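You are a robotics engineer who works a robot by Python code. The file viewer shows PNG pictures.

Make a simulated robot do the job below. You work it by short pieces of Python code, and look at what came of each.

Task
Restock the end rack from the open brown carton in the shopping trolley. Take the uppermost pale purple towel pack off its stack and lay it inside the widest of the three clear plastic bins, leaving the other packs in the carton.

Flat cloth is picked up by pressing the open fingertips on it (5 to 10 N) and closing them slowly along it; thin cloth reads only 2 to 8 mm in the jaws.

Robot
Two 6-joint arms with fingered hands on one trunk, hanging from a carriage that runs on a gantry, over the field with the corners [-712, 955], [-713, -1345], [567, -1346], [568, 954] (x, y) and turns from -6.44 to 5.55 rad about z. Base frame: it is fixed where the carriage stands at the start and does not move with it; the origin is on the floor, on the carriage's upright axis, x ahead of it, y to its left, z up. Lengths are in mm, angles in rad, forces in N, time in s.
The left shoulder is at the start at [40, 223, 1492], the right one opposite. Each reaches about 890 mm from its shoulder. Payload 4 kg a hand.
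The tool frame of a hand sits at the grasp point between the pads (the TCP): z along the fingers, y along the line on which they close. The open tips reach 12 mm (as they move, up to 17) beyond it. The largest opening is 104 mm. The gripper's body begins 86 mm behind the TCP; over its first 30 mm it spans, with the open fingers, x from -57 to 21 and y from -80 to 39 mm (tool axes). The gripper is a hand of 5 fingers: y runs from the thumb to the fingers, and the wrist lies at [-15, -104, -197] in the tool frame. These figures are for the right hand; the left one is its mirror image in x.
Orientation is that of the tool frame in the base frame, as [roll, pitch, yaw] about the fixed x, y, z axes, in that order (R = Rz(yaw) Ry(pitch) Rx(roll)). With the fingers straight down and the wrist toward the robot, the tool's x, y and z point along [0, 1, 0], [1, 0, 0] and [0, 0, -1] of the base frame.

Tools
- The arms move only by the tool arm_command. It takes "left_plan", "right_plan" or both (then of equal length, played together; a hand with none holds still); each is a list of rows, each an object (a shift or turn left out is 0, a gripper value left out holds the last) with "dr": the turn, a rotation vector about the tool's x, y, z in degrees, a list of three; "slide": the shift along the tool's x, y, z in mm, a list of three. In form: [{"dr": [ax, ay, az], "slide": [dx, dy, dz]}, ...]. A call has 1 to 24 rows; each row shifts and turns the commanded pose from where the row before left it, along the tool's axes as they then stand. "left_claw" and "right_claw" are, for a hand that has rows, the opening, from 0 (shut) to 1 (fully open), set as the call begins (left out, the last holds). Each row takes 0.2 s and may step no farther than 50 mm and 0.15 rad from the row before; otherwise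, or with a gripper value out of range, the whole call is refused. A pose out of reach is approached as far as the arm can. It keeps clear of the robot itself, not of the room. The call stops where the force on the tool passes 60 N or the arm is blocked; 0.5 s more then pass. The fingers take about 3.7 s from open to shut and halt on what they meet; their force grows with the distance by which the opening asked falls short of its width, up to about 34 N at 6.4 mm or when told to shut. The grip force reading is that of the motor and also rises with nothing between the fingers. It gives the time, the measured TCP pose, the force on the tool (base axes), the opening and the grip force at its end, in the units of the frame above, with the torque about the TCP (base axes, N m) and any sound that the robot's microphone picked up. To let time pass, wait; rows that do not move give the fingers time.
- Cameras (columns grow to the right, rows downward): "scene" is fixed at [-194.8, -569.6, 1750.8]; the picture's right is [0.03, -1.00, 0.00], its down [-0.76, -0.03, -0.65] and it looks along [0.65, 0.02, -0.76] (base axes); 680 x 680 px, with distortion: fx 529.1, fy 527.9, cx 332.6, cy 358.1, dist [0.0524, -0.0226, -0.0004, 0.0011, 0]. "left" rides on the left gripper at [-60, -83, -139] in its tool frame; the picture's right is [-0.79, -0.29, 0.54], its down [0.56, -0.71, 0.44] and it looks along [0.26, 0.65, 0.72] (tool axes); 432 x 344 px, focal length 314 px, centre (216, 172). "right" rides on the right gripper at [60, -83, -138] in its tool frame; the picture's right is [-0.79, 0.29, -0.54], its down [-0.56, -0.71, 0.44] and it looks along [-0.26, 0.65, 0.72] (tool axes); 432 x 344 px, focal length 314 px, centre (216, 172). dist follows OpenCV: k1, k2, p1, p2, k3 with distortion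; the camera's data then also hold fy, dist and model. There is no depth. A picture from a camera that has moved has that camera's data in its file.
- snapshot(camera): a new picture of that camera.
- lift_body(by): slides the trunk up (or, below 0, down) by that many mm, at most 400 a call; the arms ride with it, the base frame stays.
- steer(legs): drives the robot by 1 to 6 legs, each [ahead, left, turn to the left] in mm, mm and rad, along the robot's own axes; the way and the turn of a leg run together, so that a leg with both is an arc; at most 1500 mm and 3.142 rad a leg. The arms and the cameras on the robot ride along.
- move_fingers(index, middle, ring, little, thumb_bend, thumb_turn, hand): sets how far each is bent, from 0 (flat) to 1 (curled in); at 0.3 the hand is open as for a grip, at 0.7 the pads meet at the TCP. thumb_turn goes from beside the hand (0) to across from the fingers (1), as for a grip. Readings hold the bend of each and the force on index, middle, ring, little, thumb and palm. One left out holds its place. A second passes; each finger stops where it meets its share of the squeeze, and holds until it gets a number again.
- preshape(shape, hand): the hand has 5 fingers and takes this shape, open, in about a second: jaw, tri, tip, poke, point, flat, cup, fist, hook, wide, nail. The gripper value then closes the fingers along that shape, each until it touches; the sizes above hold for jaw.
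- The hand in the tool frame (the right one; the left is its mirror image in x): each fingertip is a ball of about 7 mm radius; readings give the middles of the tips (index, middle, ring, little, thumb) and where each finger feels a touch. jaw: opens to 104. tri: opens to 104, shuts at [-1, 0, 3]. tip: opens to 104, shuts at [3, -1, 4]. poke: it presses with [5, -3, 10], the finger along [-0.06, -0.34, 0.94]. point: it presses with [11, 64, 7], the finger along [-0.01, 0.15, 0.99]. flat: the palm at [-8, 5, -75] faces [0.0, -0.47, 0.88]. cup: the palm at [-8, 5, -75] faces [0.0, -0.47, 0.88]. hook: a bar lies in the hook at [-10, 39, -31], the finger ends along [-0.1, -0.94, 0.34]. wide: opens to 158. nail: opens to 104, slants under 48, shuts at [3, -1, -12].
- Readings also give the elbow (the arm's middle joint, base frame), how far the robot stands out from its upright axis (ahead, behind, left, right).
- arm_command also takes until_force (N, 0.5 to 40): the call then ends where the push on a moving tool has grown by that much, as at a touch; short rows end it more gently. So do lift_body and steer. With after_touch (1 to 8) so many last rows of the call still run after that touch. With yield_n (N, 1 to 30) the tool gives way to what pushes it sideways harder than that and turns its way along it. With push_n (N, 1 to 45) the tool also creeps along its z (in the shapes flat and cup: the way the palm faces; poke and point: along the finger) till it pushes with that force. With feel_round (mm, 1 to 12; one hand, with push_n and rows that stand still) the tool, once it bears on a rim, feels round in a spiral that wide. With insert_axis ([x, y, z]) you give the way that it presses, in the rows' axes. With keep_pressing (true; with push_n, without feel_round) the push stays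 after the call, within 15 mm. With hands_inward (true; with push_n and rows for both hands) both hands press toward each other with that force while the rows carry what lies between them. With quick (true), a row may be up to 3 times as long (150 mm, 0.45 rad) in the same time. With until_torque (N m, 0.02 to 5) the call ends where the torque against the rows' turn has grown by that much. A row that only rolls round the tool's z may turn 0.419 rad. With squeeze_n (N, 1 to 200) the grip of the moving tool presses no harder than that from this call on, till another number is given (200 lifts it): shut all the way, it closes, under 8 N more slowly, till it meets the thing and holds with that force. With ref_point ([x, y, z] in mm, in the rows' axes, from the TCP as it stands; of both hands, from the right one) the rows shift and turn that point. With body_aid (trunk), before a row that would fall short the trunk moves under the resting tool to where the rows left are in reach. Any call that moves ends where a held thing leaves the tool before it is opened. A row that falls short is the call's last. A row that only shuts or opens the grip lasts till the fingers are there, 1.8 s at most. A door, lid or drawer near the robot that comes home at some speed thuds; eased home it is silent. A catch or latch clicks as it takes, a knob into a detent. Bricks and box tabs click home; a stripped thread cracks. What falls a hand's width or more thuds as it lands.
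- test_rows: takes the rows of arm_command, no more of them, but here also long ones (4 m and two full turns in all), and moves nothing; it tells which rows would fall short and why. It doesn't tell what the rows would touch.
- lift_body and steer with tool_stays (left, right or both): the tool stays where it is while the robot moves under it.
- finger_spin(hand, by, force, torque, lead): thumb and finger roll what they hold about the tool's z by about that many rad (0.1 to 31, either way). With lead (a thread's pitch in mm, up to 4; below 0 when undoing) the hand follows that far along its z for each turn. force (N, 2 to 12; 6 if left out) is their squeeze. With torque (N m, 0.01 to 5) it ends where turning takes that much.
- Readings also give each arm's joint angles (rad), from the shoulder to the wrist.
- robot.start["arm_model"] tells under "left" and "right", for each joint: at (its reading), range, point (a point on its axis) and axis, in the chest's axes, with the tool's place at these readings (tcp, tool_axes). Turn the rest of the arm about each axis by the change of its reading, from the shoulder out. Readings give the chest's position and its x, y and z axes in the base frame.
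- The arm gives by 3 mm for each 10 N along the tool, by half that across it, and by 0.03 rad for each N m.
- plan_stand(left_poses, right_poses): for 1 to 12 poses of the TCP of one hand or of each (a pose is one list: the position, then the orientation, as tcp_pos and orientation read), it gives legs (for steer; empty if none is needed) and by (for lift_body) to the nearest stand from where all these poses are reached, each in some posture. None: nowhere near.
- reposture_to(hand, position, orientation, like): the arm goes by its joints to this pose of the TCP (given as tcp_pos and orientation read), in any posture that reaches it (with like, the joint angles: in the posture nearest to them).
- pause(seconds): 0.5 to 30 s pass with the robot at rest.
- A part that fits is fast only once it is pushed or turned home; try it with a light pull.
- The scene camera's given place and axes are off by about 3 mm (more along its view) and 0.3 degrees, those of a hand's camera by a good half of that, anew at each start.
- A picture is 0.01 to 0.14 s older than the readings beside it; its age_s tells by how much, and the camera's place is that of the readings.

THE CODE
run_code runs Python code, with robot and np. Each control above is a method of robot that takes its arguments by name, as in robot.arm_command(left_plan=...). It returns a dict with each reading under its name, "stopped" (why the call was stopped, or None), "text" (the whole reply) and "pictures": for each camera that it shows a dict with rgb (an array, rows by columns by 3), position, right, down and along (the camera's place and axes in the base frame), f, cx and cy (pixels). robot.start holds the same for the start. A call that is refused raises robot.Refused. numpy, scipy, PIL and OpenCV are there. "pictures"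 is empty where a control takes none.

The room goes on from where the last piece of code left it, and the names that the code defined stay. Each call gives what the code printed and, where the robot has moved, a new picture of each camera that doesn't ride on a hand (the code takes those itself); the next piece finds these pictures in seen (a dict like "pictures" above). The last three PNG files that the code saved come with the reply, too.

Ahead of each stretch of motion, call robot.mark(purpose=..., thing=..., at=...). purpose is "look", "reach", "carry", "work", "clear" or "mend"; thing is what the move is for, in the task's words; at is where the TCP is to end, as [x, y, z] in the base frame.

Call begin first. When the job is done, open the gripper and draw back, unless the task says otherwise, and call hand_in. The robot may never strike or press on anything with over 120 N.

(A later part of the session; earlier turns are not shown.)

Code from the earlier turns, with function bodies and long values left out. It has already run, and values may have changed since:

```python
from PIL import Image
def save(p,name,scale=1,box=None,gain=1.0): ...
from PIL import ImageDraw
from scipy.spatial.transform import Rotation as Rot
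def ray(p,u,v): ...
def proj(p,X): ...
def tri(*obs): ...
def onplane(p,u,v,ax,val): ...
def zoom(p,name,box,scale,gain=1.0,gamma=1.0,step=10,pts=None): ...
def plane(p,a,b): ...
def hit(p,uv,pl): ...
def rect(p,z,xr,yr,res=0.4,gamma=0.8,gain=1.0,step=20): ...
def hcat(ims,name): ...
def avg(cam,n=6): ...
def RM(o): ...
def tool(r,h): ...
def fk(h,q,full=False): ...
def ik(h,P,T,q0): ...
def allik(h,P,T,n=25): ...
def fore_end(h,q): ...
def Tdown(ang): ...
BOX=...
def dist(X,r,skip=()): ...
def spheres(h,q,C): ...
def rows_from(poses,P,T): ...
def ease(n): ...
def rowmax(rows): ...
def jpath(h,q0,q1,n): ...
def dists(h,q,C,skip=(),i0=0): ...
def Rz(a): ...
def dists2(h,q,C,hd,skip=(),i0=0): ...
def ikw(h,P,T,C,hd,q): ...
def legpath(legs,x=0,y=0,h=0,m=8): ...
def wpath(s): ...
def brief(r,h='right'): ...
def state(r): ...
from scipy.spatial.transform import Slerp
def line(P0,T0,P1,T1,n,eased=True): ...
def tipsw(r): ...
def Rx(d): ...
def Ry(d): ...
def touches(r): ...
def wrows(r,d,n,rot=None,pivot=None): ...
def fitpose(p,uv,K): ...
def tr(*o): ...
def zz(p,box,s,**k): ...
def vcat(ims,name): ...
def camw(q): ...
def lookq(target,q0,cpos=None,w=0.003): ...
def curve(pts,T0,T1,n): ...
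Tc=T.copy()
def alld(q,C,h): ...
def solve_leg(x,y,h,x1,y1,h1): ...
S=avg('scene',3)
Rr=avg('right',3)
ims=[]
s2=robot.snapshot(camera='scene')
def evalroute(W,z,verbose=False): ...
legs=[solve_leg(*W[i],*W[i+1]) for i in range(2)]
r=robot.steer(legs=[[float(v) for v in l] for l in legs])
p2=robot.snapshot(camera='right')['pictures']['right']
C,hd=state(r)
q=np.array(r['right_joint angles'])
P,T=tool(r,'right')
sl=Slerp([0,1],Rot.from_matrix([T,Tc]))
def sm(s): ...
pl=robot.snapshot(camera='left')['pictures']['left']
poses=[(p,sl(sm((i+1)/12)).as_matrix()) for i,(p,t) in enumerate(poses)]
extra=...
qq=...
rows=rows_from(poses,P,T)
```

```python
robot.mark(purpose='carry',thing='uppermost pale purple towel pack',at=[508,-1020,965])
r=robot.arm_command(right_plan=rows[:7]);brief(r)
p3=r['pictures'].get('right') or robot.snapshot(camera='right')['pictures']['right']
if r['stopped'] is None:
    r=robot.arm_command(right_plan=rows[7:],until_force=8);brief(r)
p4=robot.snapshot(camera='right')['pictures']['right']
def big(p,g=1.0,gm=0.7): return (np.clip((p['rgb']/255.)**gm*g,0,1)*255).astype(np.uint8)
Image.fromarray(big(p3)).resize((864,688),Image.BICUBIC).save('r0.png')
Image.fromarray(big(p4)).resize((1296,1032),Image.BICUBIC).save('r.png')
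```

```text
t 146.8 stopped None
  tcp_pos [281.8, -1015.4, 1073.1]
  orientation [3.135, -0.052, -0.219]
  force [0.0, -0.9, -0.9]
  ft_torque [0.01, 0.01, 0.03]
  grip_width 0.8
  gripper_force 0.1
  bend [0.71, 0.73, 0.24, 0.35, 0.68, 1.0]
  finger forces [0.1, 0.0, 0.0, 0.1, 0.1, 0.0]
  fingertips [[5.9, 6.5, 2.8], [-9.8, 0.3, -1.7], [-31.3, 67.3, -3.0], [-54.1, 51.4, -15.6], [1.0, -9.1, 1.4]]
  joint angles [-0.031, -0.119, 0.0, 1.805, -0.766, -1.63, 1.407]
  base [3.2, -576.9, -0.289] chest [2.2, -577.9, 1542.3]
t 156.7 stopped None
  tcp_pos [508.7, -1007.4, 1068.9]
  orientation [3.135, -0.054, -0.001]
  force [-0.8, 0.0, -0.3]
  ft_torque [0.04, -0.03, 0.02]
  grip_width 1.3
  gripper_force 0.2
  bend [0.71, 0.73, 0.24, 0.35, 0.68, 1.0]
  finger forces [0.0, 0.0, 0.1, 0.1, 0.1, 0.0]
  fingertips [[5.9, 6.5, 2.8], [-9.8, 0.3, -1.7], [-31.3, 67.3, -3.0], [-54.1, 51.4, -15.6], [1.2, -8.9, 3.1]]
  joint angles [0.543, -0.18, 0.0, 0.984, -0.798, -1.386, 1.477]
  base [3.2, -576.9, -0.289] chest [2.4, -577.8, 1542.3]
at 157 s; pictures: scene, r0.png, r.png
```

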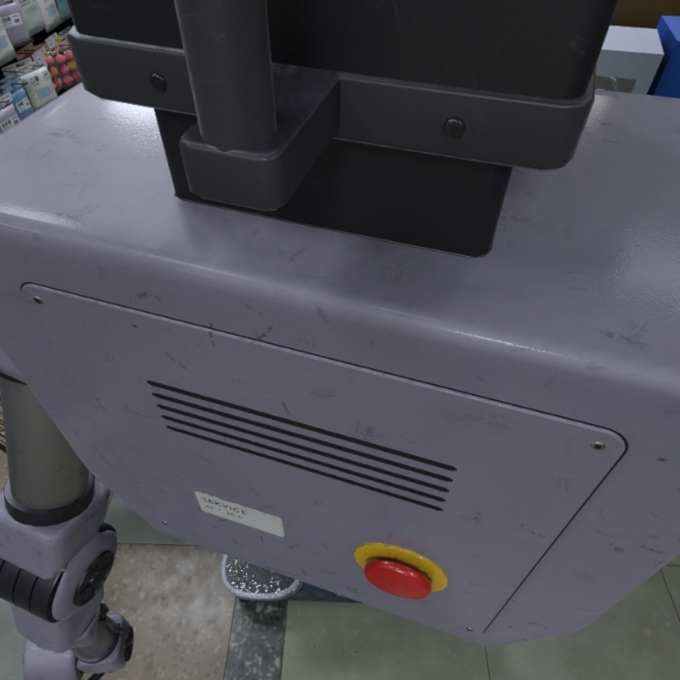

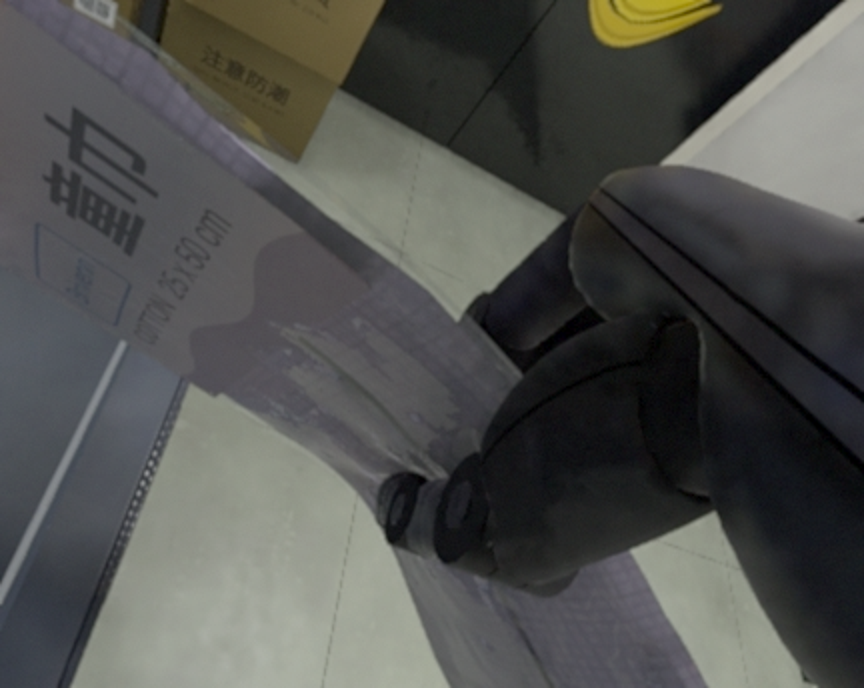

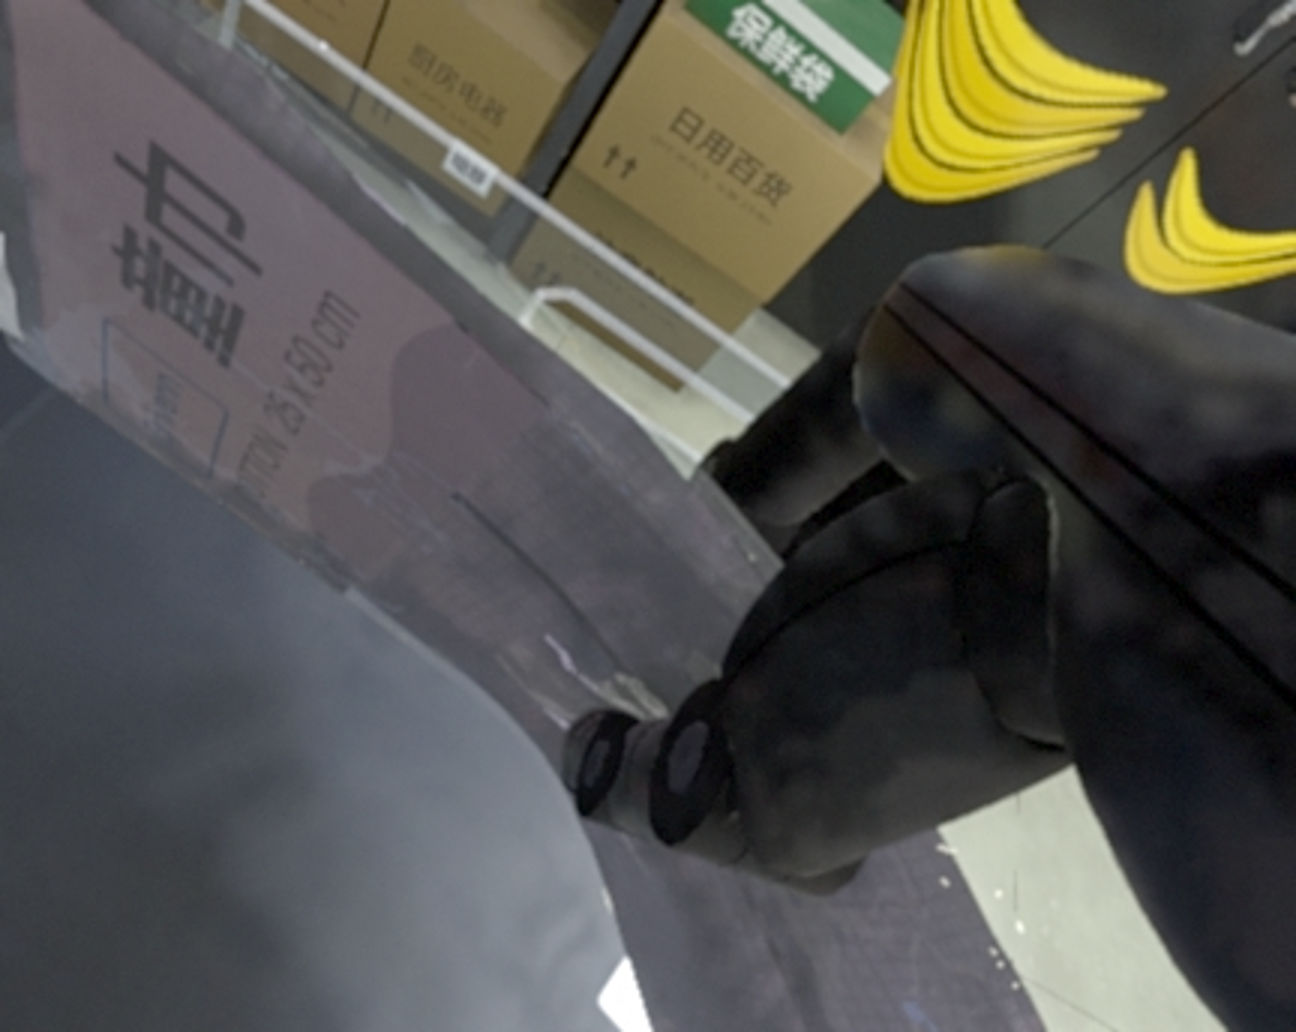

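```python
def overlay(p,name,sc=3,gm=0.7):
    im=Image.fromarray(big(p,1,gm)).resize((432*sc,344*sc),Image.BICUBIC);d=ImageDraw.Draw(im)
    E=[((420,-1141,1048),(660,-1141,1048)),((660,-1141,1048),(660,-884,1048)),((660,-884,1048),(420,-884,1048)),((361,-884,983),(361,-1141,983)),((361,-1141,983),(420,-1141,1048)),((361,-884,983),(420,-884,1048)),
       ((361,-884,934),(361,-1141,934)),((660,-884,934),(660,-1141,934)),((361,-884,934),(660,-884,934)),((361,-1141,934),(660,-1141,934)),((660,-1141,934),(660,-1141,1048)),((334,-800,932),(334,-1166,932))]
    for a,b in E:
        for s in np.linspace(0,1,40):
            X=np.array(a)*(1-s)+np.array(b)*s
            if (X-np.array(p['position']))@np.array(p['along'])<20: continue
            u,v=np.ravel(proj(p,X))[:2];x=(u+.5)*sc;y=(v+.5)*sc;d.ellipse([x-1.5,y-1.5,x+1.5,y+1.5],fill=(255,0,0))
    im.save(name)
p4=avg('right',4)
overlay(p4,'r.png');overlay(p3,'r0.png',2)
```

```text
at 157 s; pictures: r.png, r0.png
```

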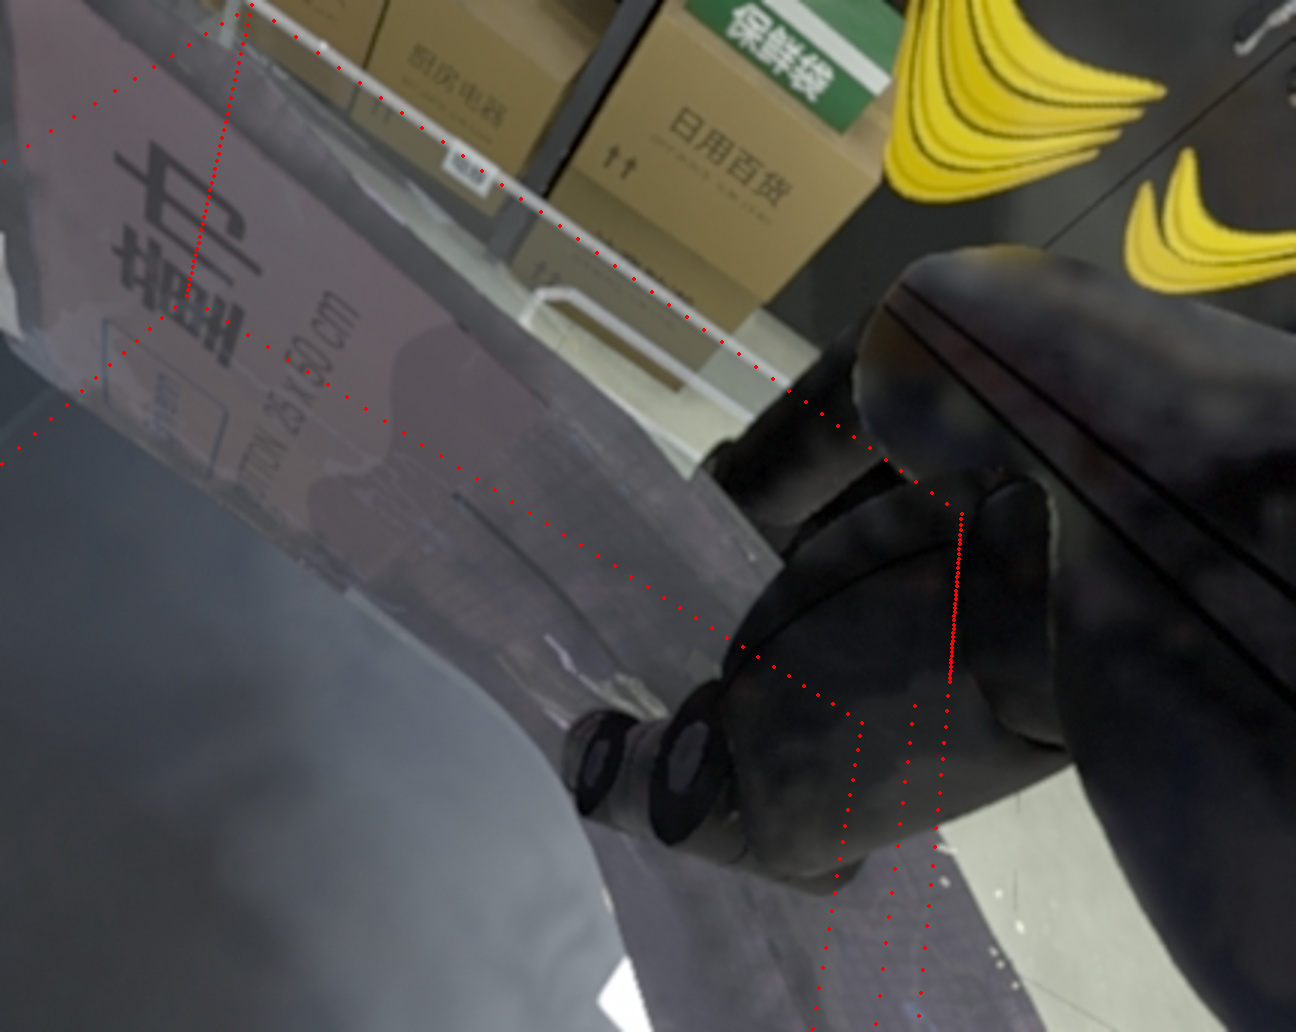

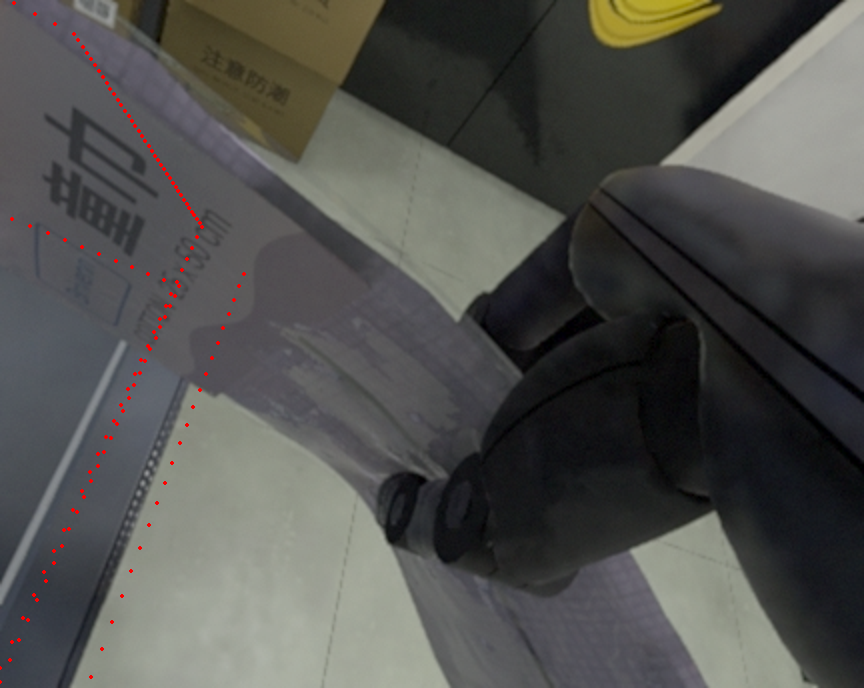

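```python
print(p3['position'],p4['position'])
for uv in [(122,346),(4,592)]: print('lip',onplane(p3,uv[0]/2-.5,uv[1]/2-.5,2,983))
for uv in [(190,385),(73,686)]: print('edge',onplane(p3,uv[0]/2-.5,uv[1]/2-.5,2,932))
for uv in [(55,392),(2,440)]: print('backfloor',onplane(p4,uv[0]/3-.5,uv[1]/3-.5,2,935))
for uv in [(236,0),(228,44)]: print('backcorner',onplane(p4,uv[0]/3-.5,uv[1]/3-.5,1,-1141))
for uv in [(262,8),(785,382)]: print('right top',onplane(p4,uv[0]/3-.5,uv[1]/3-.5,2,1048))
for uv in [(530,320),(545,292)]: print('handle',onplane(p4,uv[0]/3-.5,uv[1]/3-.5,1,-1141))
o1,d1=ray(p3,93/2-.5,10/2-.5);o2,d2=ray(p4,470/3-.5,168/3-.5)
A=np.c_[d1,-d2];t=np.linalg.lstsq(A,o2-o1,rcond=None)[0];print('label',o1+t[0]*d1,o2+t[1]*d2)
zoom(S,'s.png',(480,250,680,450),5,gain=1.6,gamma=0.8)
```

```text
[ 352.9 -944.5 1213.2] [ 561.8 -924.3 1209.7]
lip [  369.1 -1071.2   983. ]
lip [ 368.6 -981.9  983. ]
edge [  338.9 -1091.9   932. ]
edge [ 338.8 -965.4  932. ]
backfloor [  664.6 -1082.9   935. ]
backfloor [  664.4 -1061.1   935. ]
backcorner [  664.2 -1141.   1046.4]
backcorner [  663.8 -1141.   1033.4]
right top [  658.2 -1142.5  1048. ]
right top [  489.8 -1143.2  1048. ]
handle [  560.5 -1141.   1013.4]
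handle [  561.3 -1141.   1025.8]
label [  768.11044055 -2253.37057345   196.10456569] [  769.16279037 -2258.774567     203.48841042]
at 157 s; pictures: s.png
```

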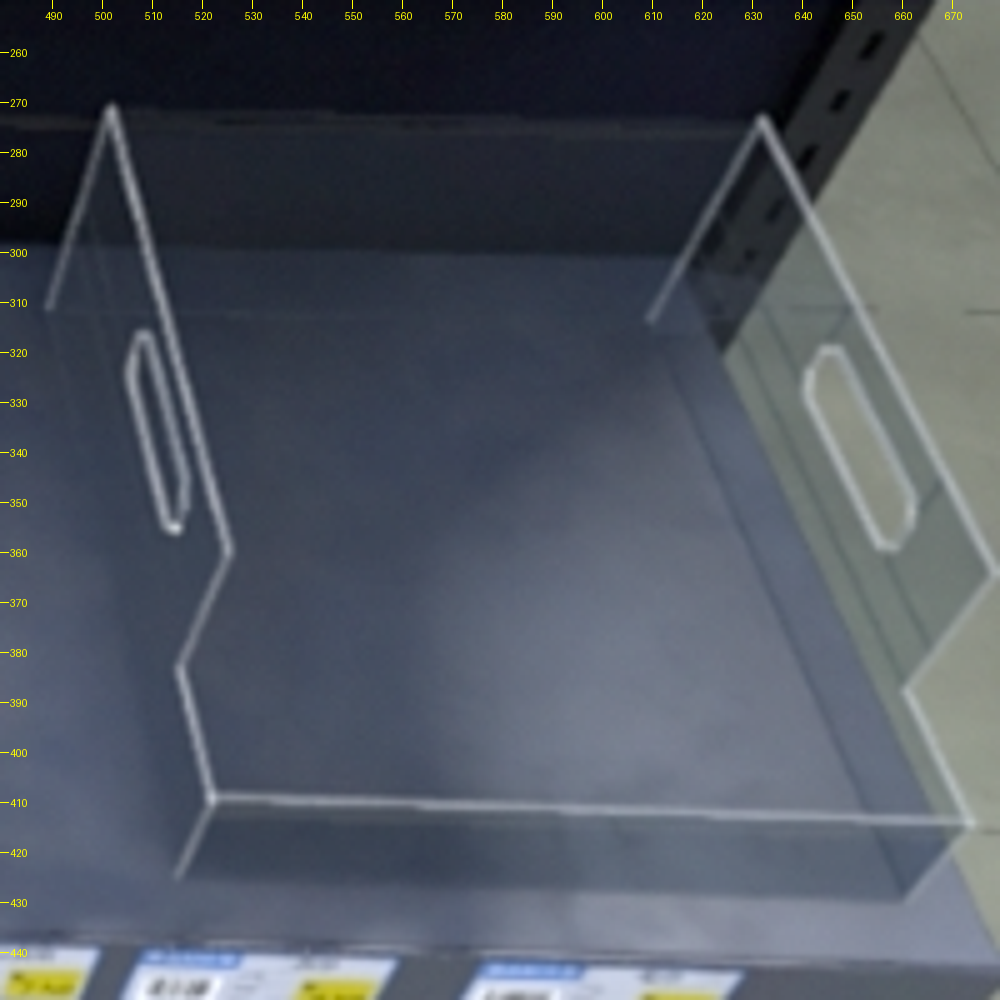

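```python
P,T=tool(r,'right')
for name,uv in [('far bottom',(35,345)),('far bottom flap',(3,340)),('far top',(15,2))]:
    o,d=ray(p4,uv[0]/3-.5,uv[1]/3-.5)
    for s in range(100,260,15):
        X=o+s*d;print(name,s,X.round(),round(np.linalg.norm(X-P)))
zoom(p4,'r.png',(0,0,130,150),7,gain=1.8,gamma=0.8)
```

```text
far bottom 100 [ 596. -974. 1130.] 111
far bottom 115 [ 601. -981. 1118.] 108
far bottom 130 [ 606. -988. 1106.] 106
far bottom 145 [ 611. -996. 1094.] 106
far bottom 160 [  616. -1003.  1082.] 108
far bottom 175 [  621. -1011.  1070.] 113
far bottom 190 [  626. -1018.  1058.] 119
far bottom 205 [  631. -1025.  1045.] 126
far bottom 220 [  637. -1033.  1033.] 135
far bottom 235 [  642. -1040.  1021.] 145
far bottom 250 [  647. -1047.  1009.] 156
far bottom flap 100 [ 598. -972. 1130.] 113
far bottom flap 115 [ 603. -980. 1118.] 110
far bottom flap 130 [ 609. -987. 1106.] 108
far bottom flap 145 [ 614. -994. 1094.] 109
far bottom flap 160 [  619. -1001.  1082.] 112
far bottom flap 175 [  625. -1008.  1070.] 116
far bottom flap 190 [  630. -1016.  1058.] 122
far bottom flap 205 [  635. -1023.  1046.] 130
far bottom flap 220 [  641. -1030.  1034.] 139
far bottom flap 235 [  646. -1037.  1022.] 148
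far bottom flap 250 [  652. -1044.  1010.] 159
far top 100 [ 609. -988. 1149.] 129
far top 115 [ 616. -998. 1140.] 129
far top 130 [  623. -1007.  1130.] 130
far top 145 [  630. -1017.  1121.] 132
far top 160 [  637. -1026.  1112.] 137
far top 175 [  644. -1036.  1103.] 142
far top 190 [  651. -1046.  1094.] 150
far top 205 [  658. -1055.  1085.] 158
far top 220 [  665. -1065.  1076.] 167
far top 235 [  672. -1074.  1066.] 177
far top 250 [  679. -1084.  1057.] 187
at 157 s; pictures: r.png
```

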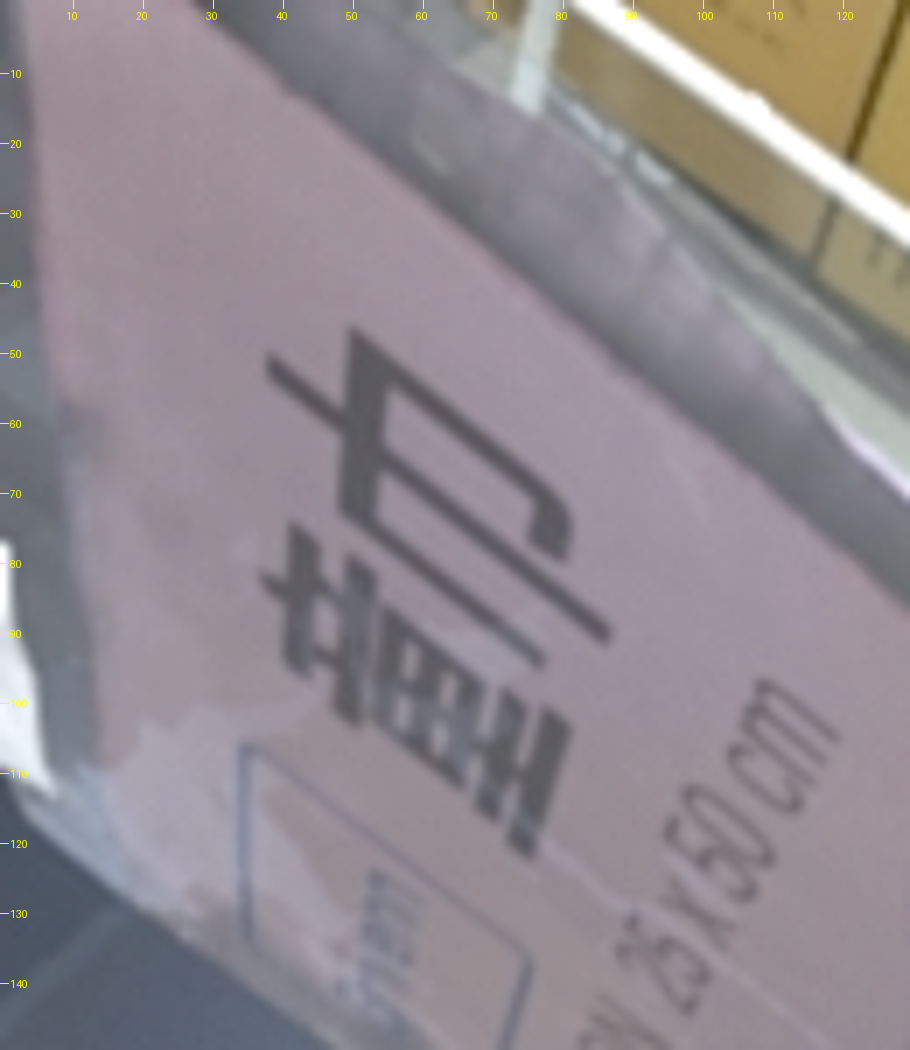

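```python
ps=s2['pictures']['scene'];pr=dict(Rr);pr['rgb']=ims[-1]
def tri2(pa,uva,pb,uvb):
    o1,d1=ray(pa,*uva);o2,d2=ray(pb,*uvb);t=np.linalg.lstsq(np.c_[d1,-d2],o2-o1,rcond=None)[0]
    a,b=o1+t[0]*d1,o2+t[1]*d2;return ((a+b)/2),np.linalg.norm(a-b)
P131=np.array([769.7,-46.3,804])
for n,a,b in [('far bottom',(168,291),(31,123)),('far top',(146,259),(10,-12))]:
    X,e=tri2(ps,a,pr,b);print(n,(X-P131).round(),round(e,1))
for n,a in [('near bottom',(119,359)),('near top',(92,335))]:
    o,d=ray(ps,*a)
    for zz in (range(-90,-20,10) if 'bottom' in n else range(20,90,10)):
        X=onplane(ps,*a,2,804+zz)-P131;print(n,X.round(),round(np.linalg.norm(X)),proj(pr,X+P131).round())
zoom(pr,'r.png',(0,0,432,344),3,gain=1.2,gamma=.8,step=20)
```

```text
far bottom [122. -32. -43.] 0.6
far top [117.  -2.  67.] 4.2
near bottom [-90.  55. -90.] 139 [[230. 411.]]
near bottom [-99.  49. -80.] 136 [[250. 407.]]
near bottom [-107.   44.  -70.] 135 [[270. 403.]]
near bottom [-116.   38.  -60.] 136 [[290. 399.]]
near bottom [-124.   33.  -50.] 138 [[311. 395.]]
near bottom [-132.   27.  -40.] 141 [[332. 390.]]
near bottom [-141.   21.  -30.] 146 [[354. 386.]]
near top [-110.   80.   20.] 137 [[401. 524.]]
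near top [-119.   73.   30.] 143 [[438. 516.]]
near top [-128.   66.   40.] 150 [[476. 508.]]
near top [-138.   60.   50.] 158 [[515. 500.]]
near top [-147.   53.   60.] 168 [[554. 491.]]
near top [-156.   47.   70.] 177 [[593. 482.]]
near top [-165.   40.   80.] 188 [[634. 474.]]
at 157 s; pictures: r.png
```

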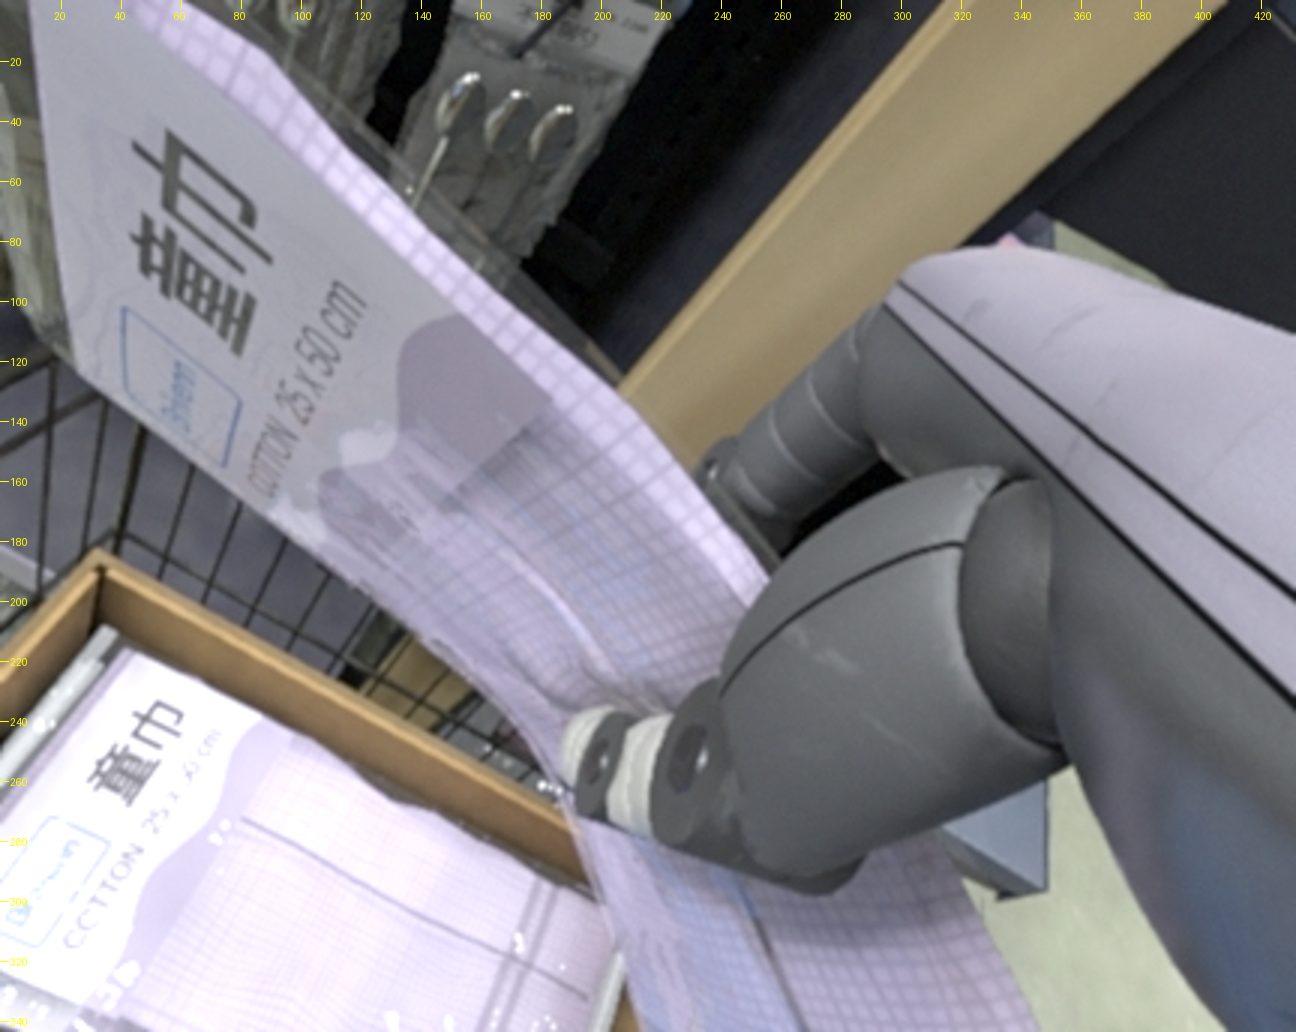

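```python
BOX['b3F']=((367,-1144,932),(371,-884,983));BOX['b3B']=((662,-1144,932),(666,-884,1049));BOX['b3R']=((369,-1144,932),(664,-1139,1049));BOX['b3L']=((369,-889,932),(664,-884,1049))
PKw=np.array([[122,-32,-43],[117,-2,67],[-100,48,-79],[-122,70,33],[0,-15,-60],[0,10,52]],float);PK=PKw@Tc
C,hd=state(r);q=np.array(r['right_joint angles']);P,T=tool(r,'right')
T1=Rx(30)@Ry(6)@Rz(np.radians(16))@Tc
down=curve([P,(514,-995,1035),(518,-984,1003),(518,-989,990),(518,-1003,984)],T,T1,14)
sl=Slerp([0,1],Rot.from_matrix([T,T1]))
down=[(p,sl(sm((i+1)/10)).as_matrix()) for i,(p,t) in enumerate(down)]
qq=q.copy();tips=np.array(r['right_fingertips'])
for p,t in down:
    qq,e=ikw('right',p,t,C,hd,qq);pk=p+PK@t.T
    print(p.round(),round(e,1),qq.round(2),alld(qq,C,hd),'tipz',round((p+tips@t.T)[:,2].min()-7),pk.min(0).round(),pk.max(0).round())
print(pk.round())
rows=rows_from(down,P,T);print(rowmax(rows));print(robot.test_rows(right_plan=rows)['text'])
```

```text
[  509. -1006.  1066.] 0.0 [ 0.54 -0.18  0.    0.98 -0.78 -1.38  1.47] ((20, 'top', 8), (28, 'b3B', 0)) tipz 1056 [  387. -1037.   988.] [ 631. -938. 1133.]
[  510. -1005.  1061.] 0.0 [ 0.55 -0.17  0.    0.98 -0.73 -1.38  1.43] ((20, 'top', 8), (26, 'b3B', 0)) tipz 1051 [  386. -1030.   985.] [ 633. -940. 1128.]
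[  511. -1002.  1054.] 0.0 [ 0.55 -0.16  0.    0.98 -0.65 -1.37  1.39] ((22, 'top', 8), (24, 'b3B', 0)) tipz 1041 [  385. -1021.   981.] [ 635. -944. 1120.]
[ 512. -999. 1046.] 0.0 [ 0.56 -0.13  0.    0.98 -0.55 -1.37  1.33] ((23, 'top', 8), (23, 'b3B', 0)) tipz 1028 [  384. -1009.   977.] [ 636. -948. 1111.]
[ 514. -996. 1038.] 0.0 [ 0.58 -0.11  0.    0.96 -0.44 -1.36  1.26] ((25, 'top', 8), (22, 'b3B', 0)) tipz 1015 [  384. -1000.   974.] [ 637. -945. 1103.]
[ 515. -993. 1030.] 0.0 [ 0.6  -0.08  0.    0.94 -0.33 -1.36  1.2 ] ((29, 'top', 8), (21, 'b3B', 0)) tipz 1002 [  384. -1001.   969.] [ 638. -942. 1094.]
[ 516. -990. 1022.] 0.0 [ 0.62 -0.06  0.    0.89 -0.23 -1.35  1.15] ((35, 'top', 8), (20, 'b3B', 0)) tipz 989 [  384. -1002.   962.] [ 639. -938. 1086.]
[ 517. -986. 1015.] 0.0 [ 0.65 -0.04  0.    0.84 -0.15 -1.33  1.1 ] ((36, 'b3L', 3), (19, 'binshelf', 4)) tipz 977 [  385. -1001.   954.] [ 639. -936. 1078.]
[ 518. -984. 1007.] 0.0 [ 0.67 -0.03  0.    0.78 -0.1  -1.3   1.07] ((34, 'binshelf', 1), (12, 'binshelf', 4)) tipz 967 [  386. -1001.   947.] [ 639. -934. 1070.]
[ 518. -985.  999.] 0.0 [ 0.69 -0.02  0.    0.72 -0.08 -1.27  1.06] ((25, 'binshelf', 1), (4, 'binshelf', 4)) tipz 958 [  386. -1002.   939.] [ 639. -935. 1061.]
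[ 518. -988.  991.] 0.0 [ 0.71 -0.02  0.    0.66 -0.07 -1.22  1.05] ((17, 'binshelf', 1), (-3, 'binshelf', 4)) tipz 950 [  386. -1006.   932.] [ 639. -939. 1054.]
[ 518. -994.  986.] 0.0 [ 0.73 -0.01  0.    0.6  -0.06 -1.19  1.05] ((13, 'binshelf', 1), (-3, 'binshelf', 4)) tipz 945 [  386. -1012.   927.] [ 639. -944. 1049.]
[  518. -1000.   985.] 0.0 [ 0.75 -0.    0.    0.56 -0.06 -1.17  1.04] ((11, 'binshelf', 1), (-3, 'binshelf', 4)) tipz 943 [  386. -1017.   925.] [ 639. -950. 1047.]
[  518. -1003.   984.] 0.0 [ 0.76  0.    0.    0.54 -0.05 -1.16  1.04] ((11, 'binshelf', 1), (-3, 'binshelf', 4)) tipz 943 [  386. -1021.   925.] [ 639. -953. 1047.]
[[  639.  -973.   937.]
 [  637. -1004.  1047.]
 [  401.  -953.   935.]
 [  386.  -997.  1042.]
 [  516.  -985.   925.]
 [  521. -1021.  1034.]]
(np.float64(8.658093604134445), np.float64(0.090803259670428))
every row is in reach
right fingertips at the last pose, as now bent (base frame): [[525.0, -1006.0, 978.0], [509.0, -1009.0, 984.0], [506.0, -1069.0, 949.0], [481.0, -1068.0, 967.0], [516.0, -995.0, 985.0]]
at 157 s; pictures: scene
```

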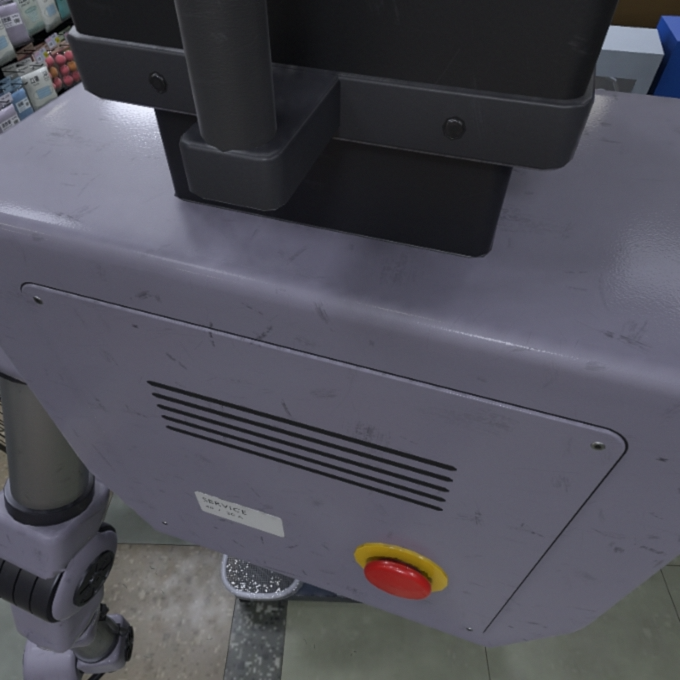

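```python
T1=Rx(30)@Ry(6)@Rz(np.radians(18))@Tc
down=curve([P,(514,-988,1036),(518,-971,1005),(518,-976,990),(518,-994,984)],T,T1,14)
sl=Slerp([0,1],Rot.from_matrix([T,T1]))
down=[(p,sl(sm((i+1)/10)).as_matrix()) for i,(p,t) in enumerate(down)]
qq=q.copy();mn=[]
for p,t in down:
    qq,e=ikw('right',p,t,C,hd,qq);mn.append(dists2('right',qq,C,hd,skip=('binshelf',)))
print(mn)
rows=rows_from(down,P,T);tt=robot.test_rows(right_plan=rows)['text'];print(tt)
if tt.startswith('every') and min(m[0] for m in mn)>=15:
    robot.mark(purpose='carry',thing='uppermost pale purple towel pack',at=[518,-994,984])
    r=robot.arm_command(right_plan=rows,until_force=6);brief(r)
    p5=avg('right',2);overlay(p5,'r.png')
```

```text
[(20, 'top', 8), (20, 'top', 8), (22, 'top', 8), (23, 'top', 8), (26, 'top', 8), (30, 'top', 8), (27, 'b3L', 3), (24, 'b3L', 3), (23, 'b3L', 3), (25, 'b3L', 3), (29, 'b3L', 3), (36, 'b3L', 3), (43, 'b3L', 3), (46, 'b3L', 3)]
every row is in reach
right fingertips at the last pose, as now bent (base frame): [[525.0, -997.0, 978.0], [509.0, -1000.0, 983.0], [508.0, -1060.0, 949.0], [483.0, -1061.0, 966.0], [516.0, -986.0, 985.0]]
t 161.6 stopped None
  tcp_pos [517.4, -994.6, 982.8]
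  orientation [-2.616, -0.109, 0.302]
  force [0.5, 0.2, -0.6]
  ft_torque [0.02, -0.02, 0.0]
  grip_width 0.8
  gripper_force 0.0
  bend [0.71, 0.73, 0.24, 0.35, 0.68, 1.0]
  finger forces [0.1, 0.0, 0.1, 0.0, 0.0, 0.1]
  fingertips [[6.0, 4.9, 2.9], [-9.8, 2.0, -1.7], [-31.3, 67.3, -3.0], [-54.1, 51.4, -15.6], [1.0, -10.3, 3.3]]
  joint angles [0.724, -0.003, 0.0, 0.6, -0.045, -1.168, 1.005]
  base [3.2, -576.9, -0.289] chest [2.3, -577.8, 1542.3]
at 162 s; pictures: scene, r.png
```

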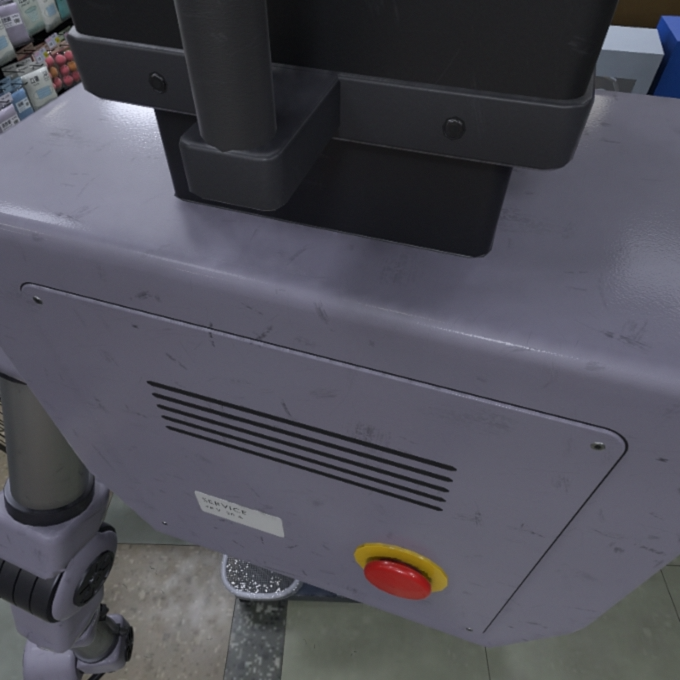

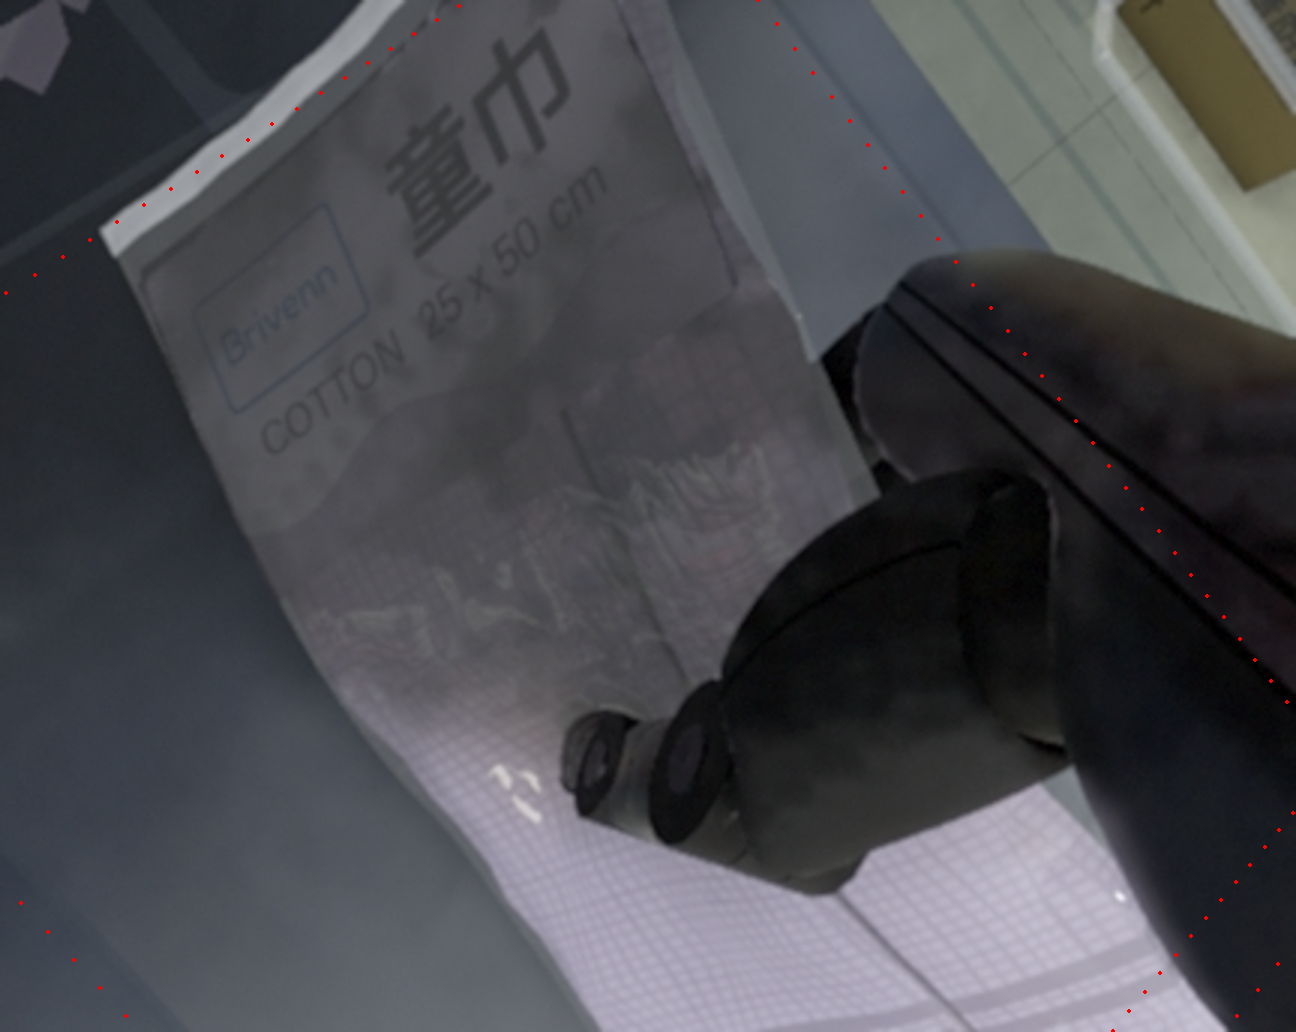

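```python
for n,uv,zz in [('flap corner',(100,232),940),('far left',(140,278),942),('left',(240,530),940),('left',(350,720),938),('left',(590,1025),938),('right',(670,20),945),('right',(670,20),965),('right',(808,355),975),('right',(808,355),1000),('near right',(1225,1025),950),('near right',(1225,1025),990),('back floor',(0,255),935),('left wall floor',(185,1030),935),('left wall floor',(0,850),935)]:
    print(n,onplane(p5,uv[0]/3-.5,uv[1]/3-.5,2,zz))
print(p5['position'])
```

```text
flap corner [ 657.4 -978.9  940. ]
far left [ 644.5 -979.   942. ]
left [ 592.  -961.5  940. ]
left [ 546.8 -953.1  938. ]
left [ 461.8 -949.3  938. ]
right [  626.2 -1110.3   945. ]
right [  619.5 -1097.6   965. ]
right [  546.2 -1069.9   975. ]
right [  547.8 -1057.1  1000. ]
near right [  353.4 -1060.7   950. ]
near right [  394.2 -1044.6   990. ]
back floor [ 666.6 -960.6  935. ]
left wall floor [ 519.8 -890.3  935. ]
left wall floor [ 571.  -887.9  935. ]
[ 557.3 -980.4 1149.9]
at 162 s; pictures: none, as the robot has not moved
```

```python
robot.mark(purpose='clear',thing='uppermost pale purple towel pack',at=[515,-1035,985])
r=robot.move_fingers(index=.28,middle=.28,ring=.24,little=.26,thumb_bend=.4,hand='right');brief(r)
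p6=robot.snapshot(camera='right')['pictures']['right'];overlay(p6,'r.png')
```

```text
t 163.2 stopped None
  tcp_pos [517.5, -994.5, 982.9]
  orientation [-2.617, -0.11, 0.301]
  force [0.3, 0.5, 0.4]
  ft_torque [-0.01, 0.0, -0.01]
  grip_width 43.9
  gripper_force 0.0
  bend [0.58, 0.61, 0.24, 0.34, 0.42, 1.0]
  finger forces [0.0, 0.0, 0.0, 0.0, 0.0, 0.0]
  fingertips [[7.1, 20.2, 6.2], [-10.2, 17.1, 4.4], [-31.3, 67.3, -3.0], [-54.1, 51.4, -15.6], [-5.5, -37.2, 4.6]]
  joint angles [0.723, -0.003, 0.0, 0.602, -0.047, -1.168, 1.007]
  base [3.2, -576.9, -0.289] chest [2.4, -577.8, 1542.3]
at 163 s; pictures: scene, r.png
```

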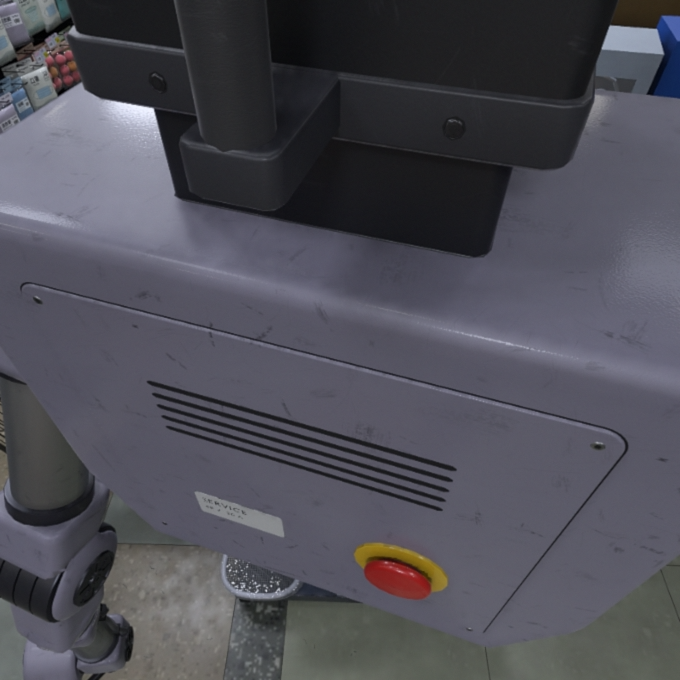

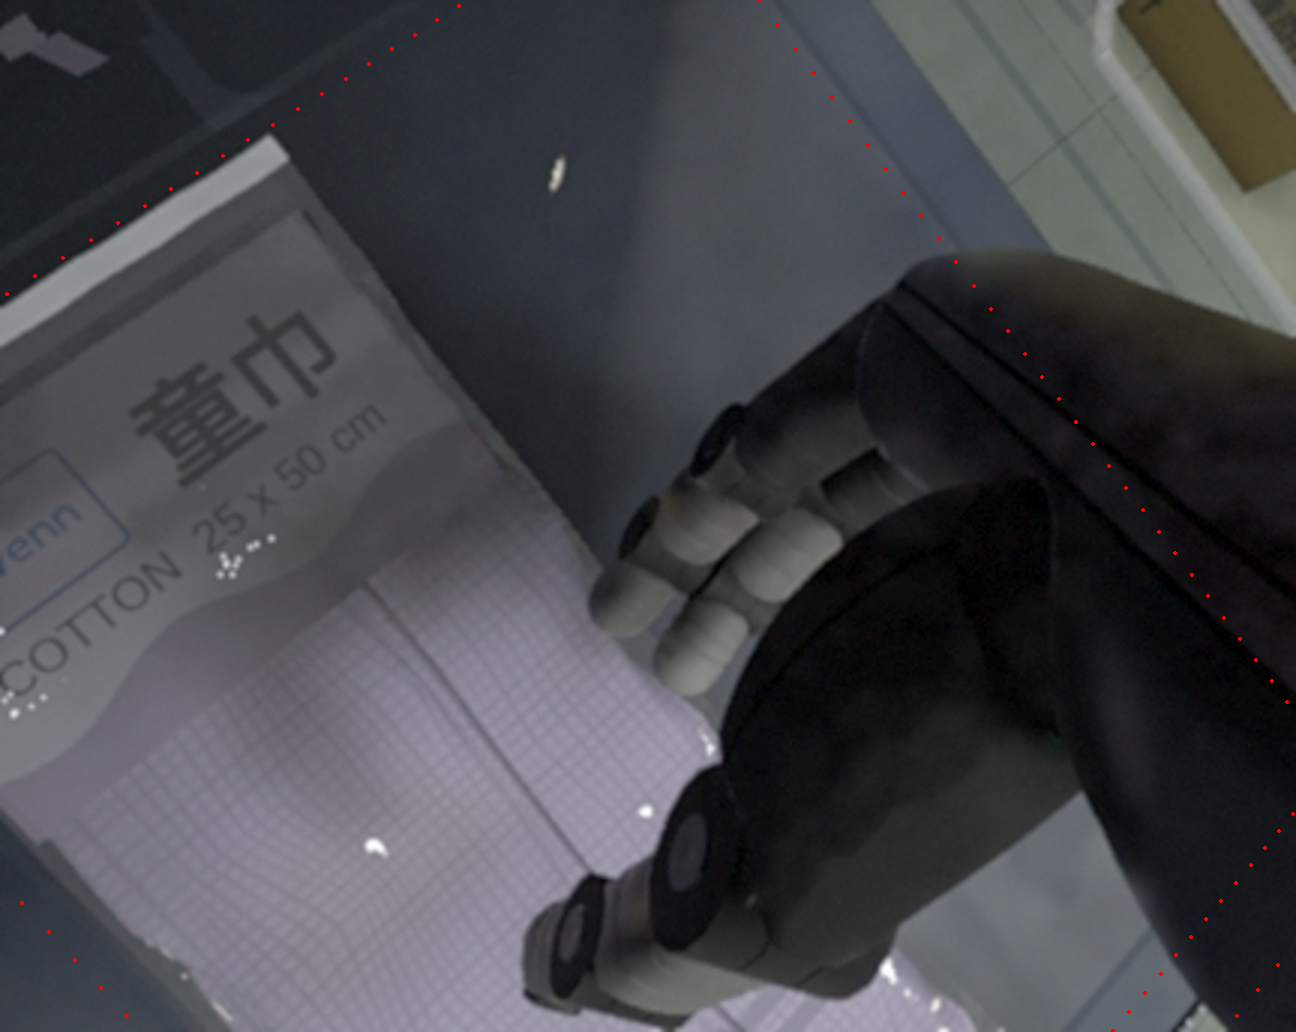

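```python
p7=robot.snapshot(camera='right')['pictures']['right'];overlay(p7,'r.png')
for n,uv,zz in [('flap corner',(270,134),940),('right',(590,570),942),('right',(975,1025),942),('left',(10,830),942),('left',(210,1025),942)]:
    print(n,onplane(p6,uv[0]/3-.5,uv[1]/3-.5,2,zz))
```

```text
flap corner [  655.9 -1019.4   940. ]
right [  538.7 -1012.5   942. ]
right [  396.9 -1014.3   942. ]
left [ 572.5 -894.4  942. ]
left [ 518.6 -897.   942. ]
at 163 s; pictures: r.png
```

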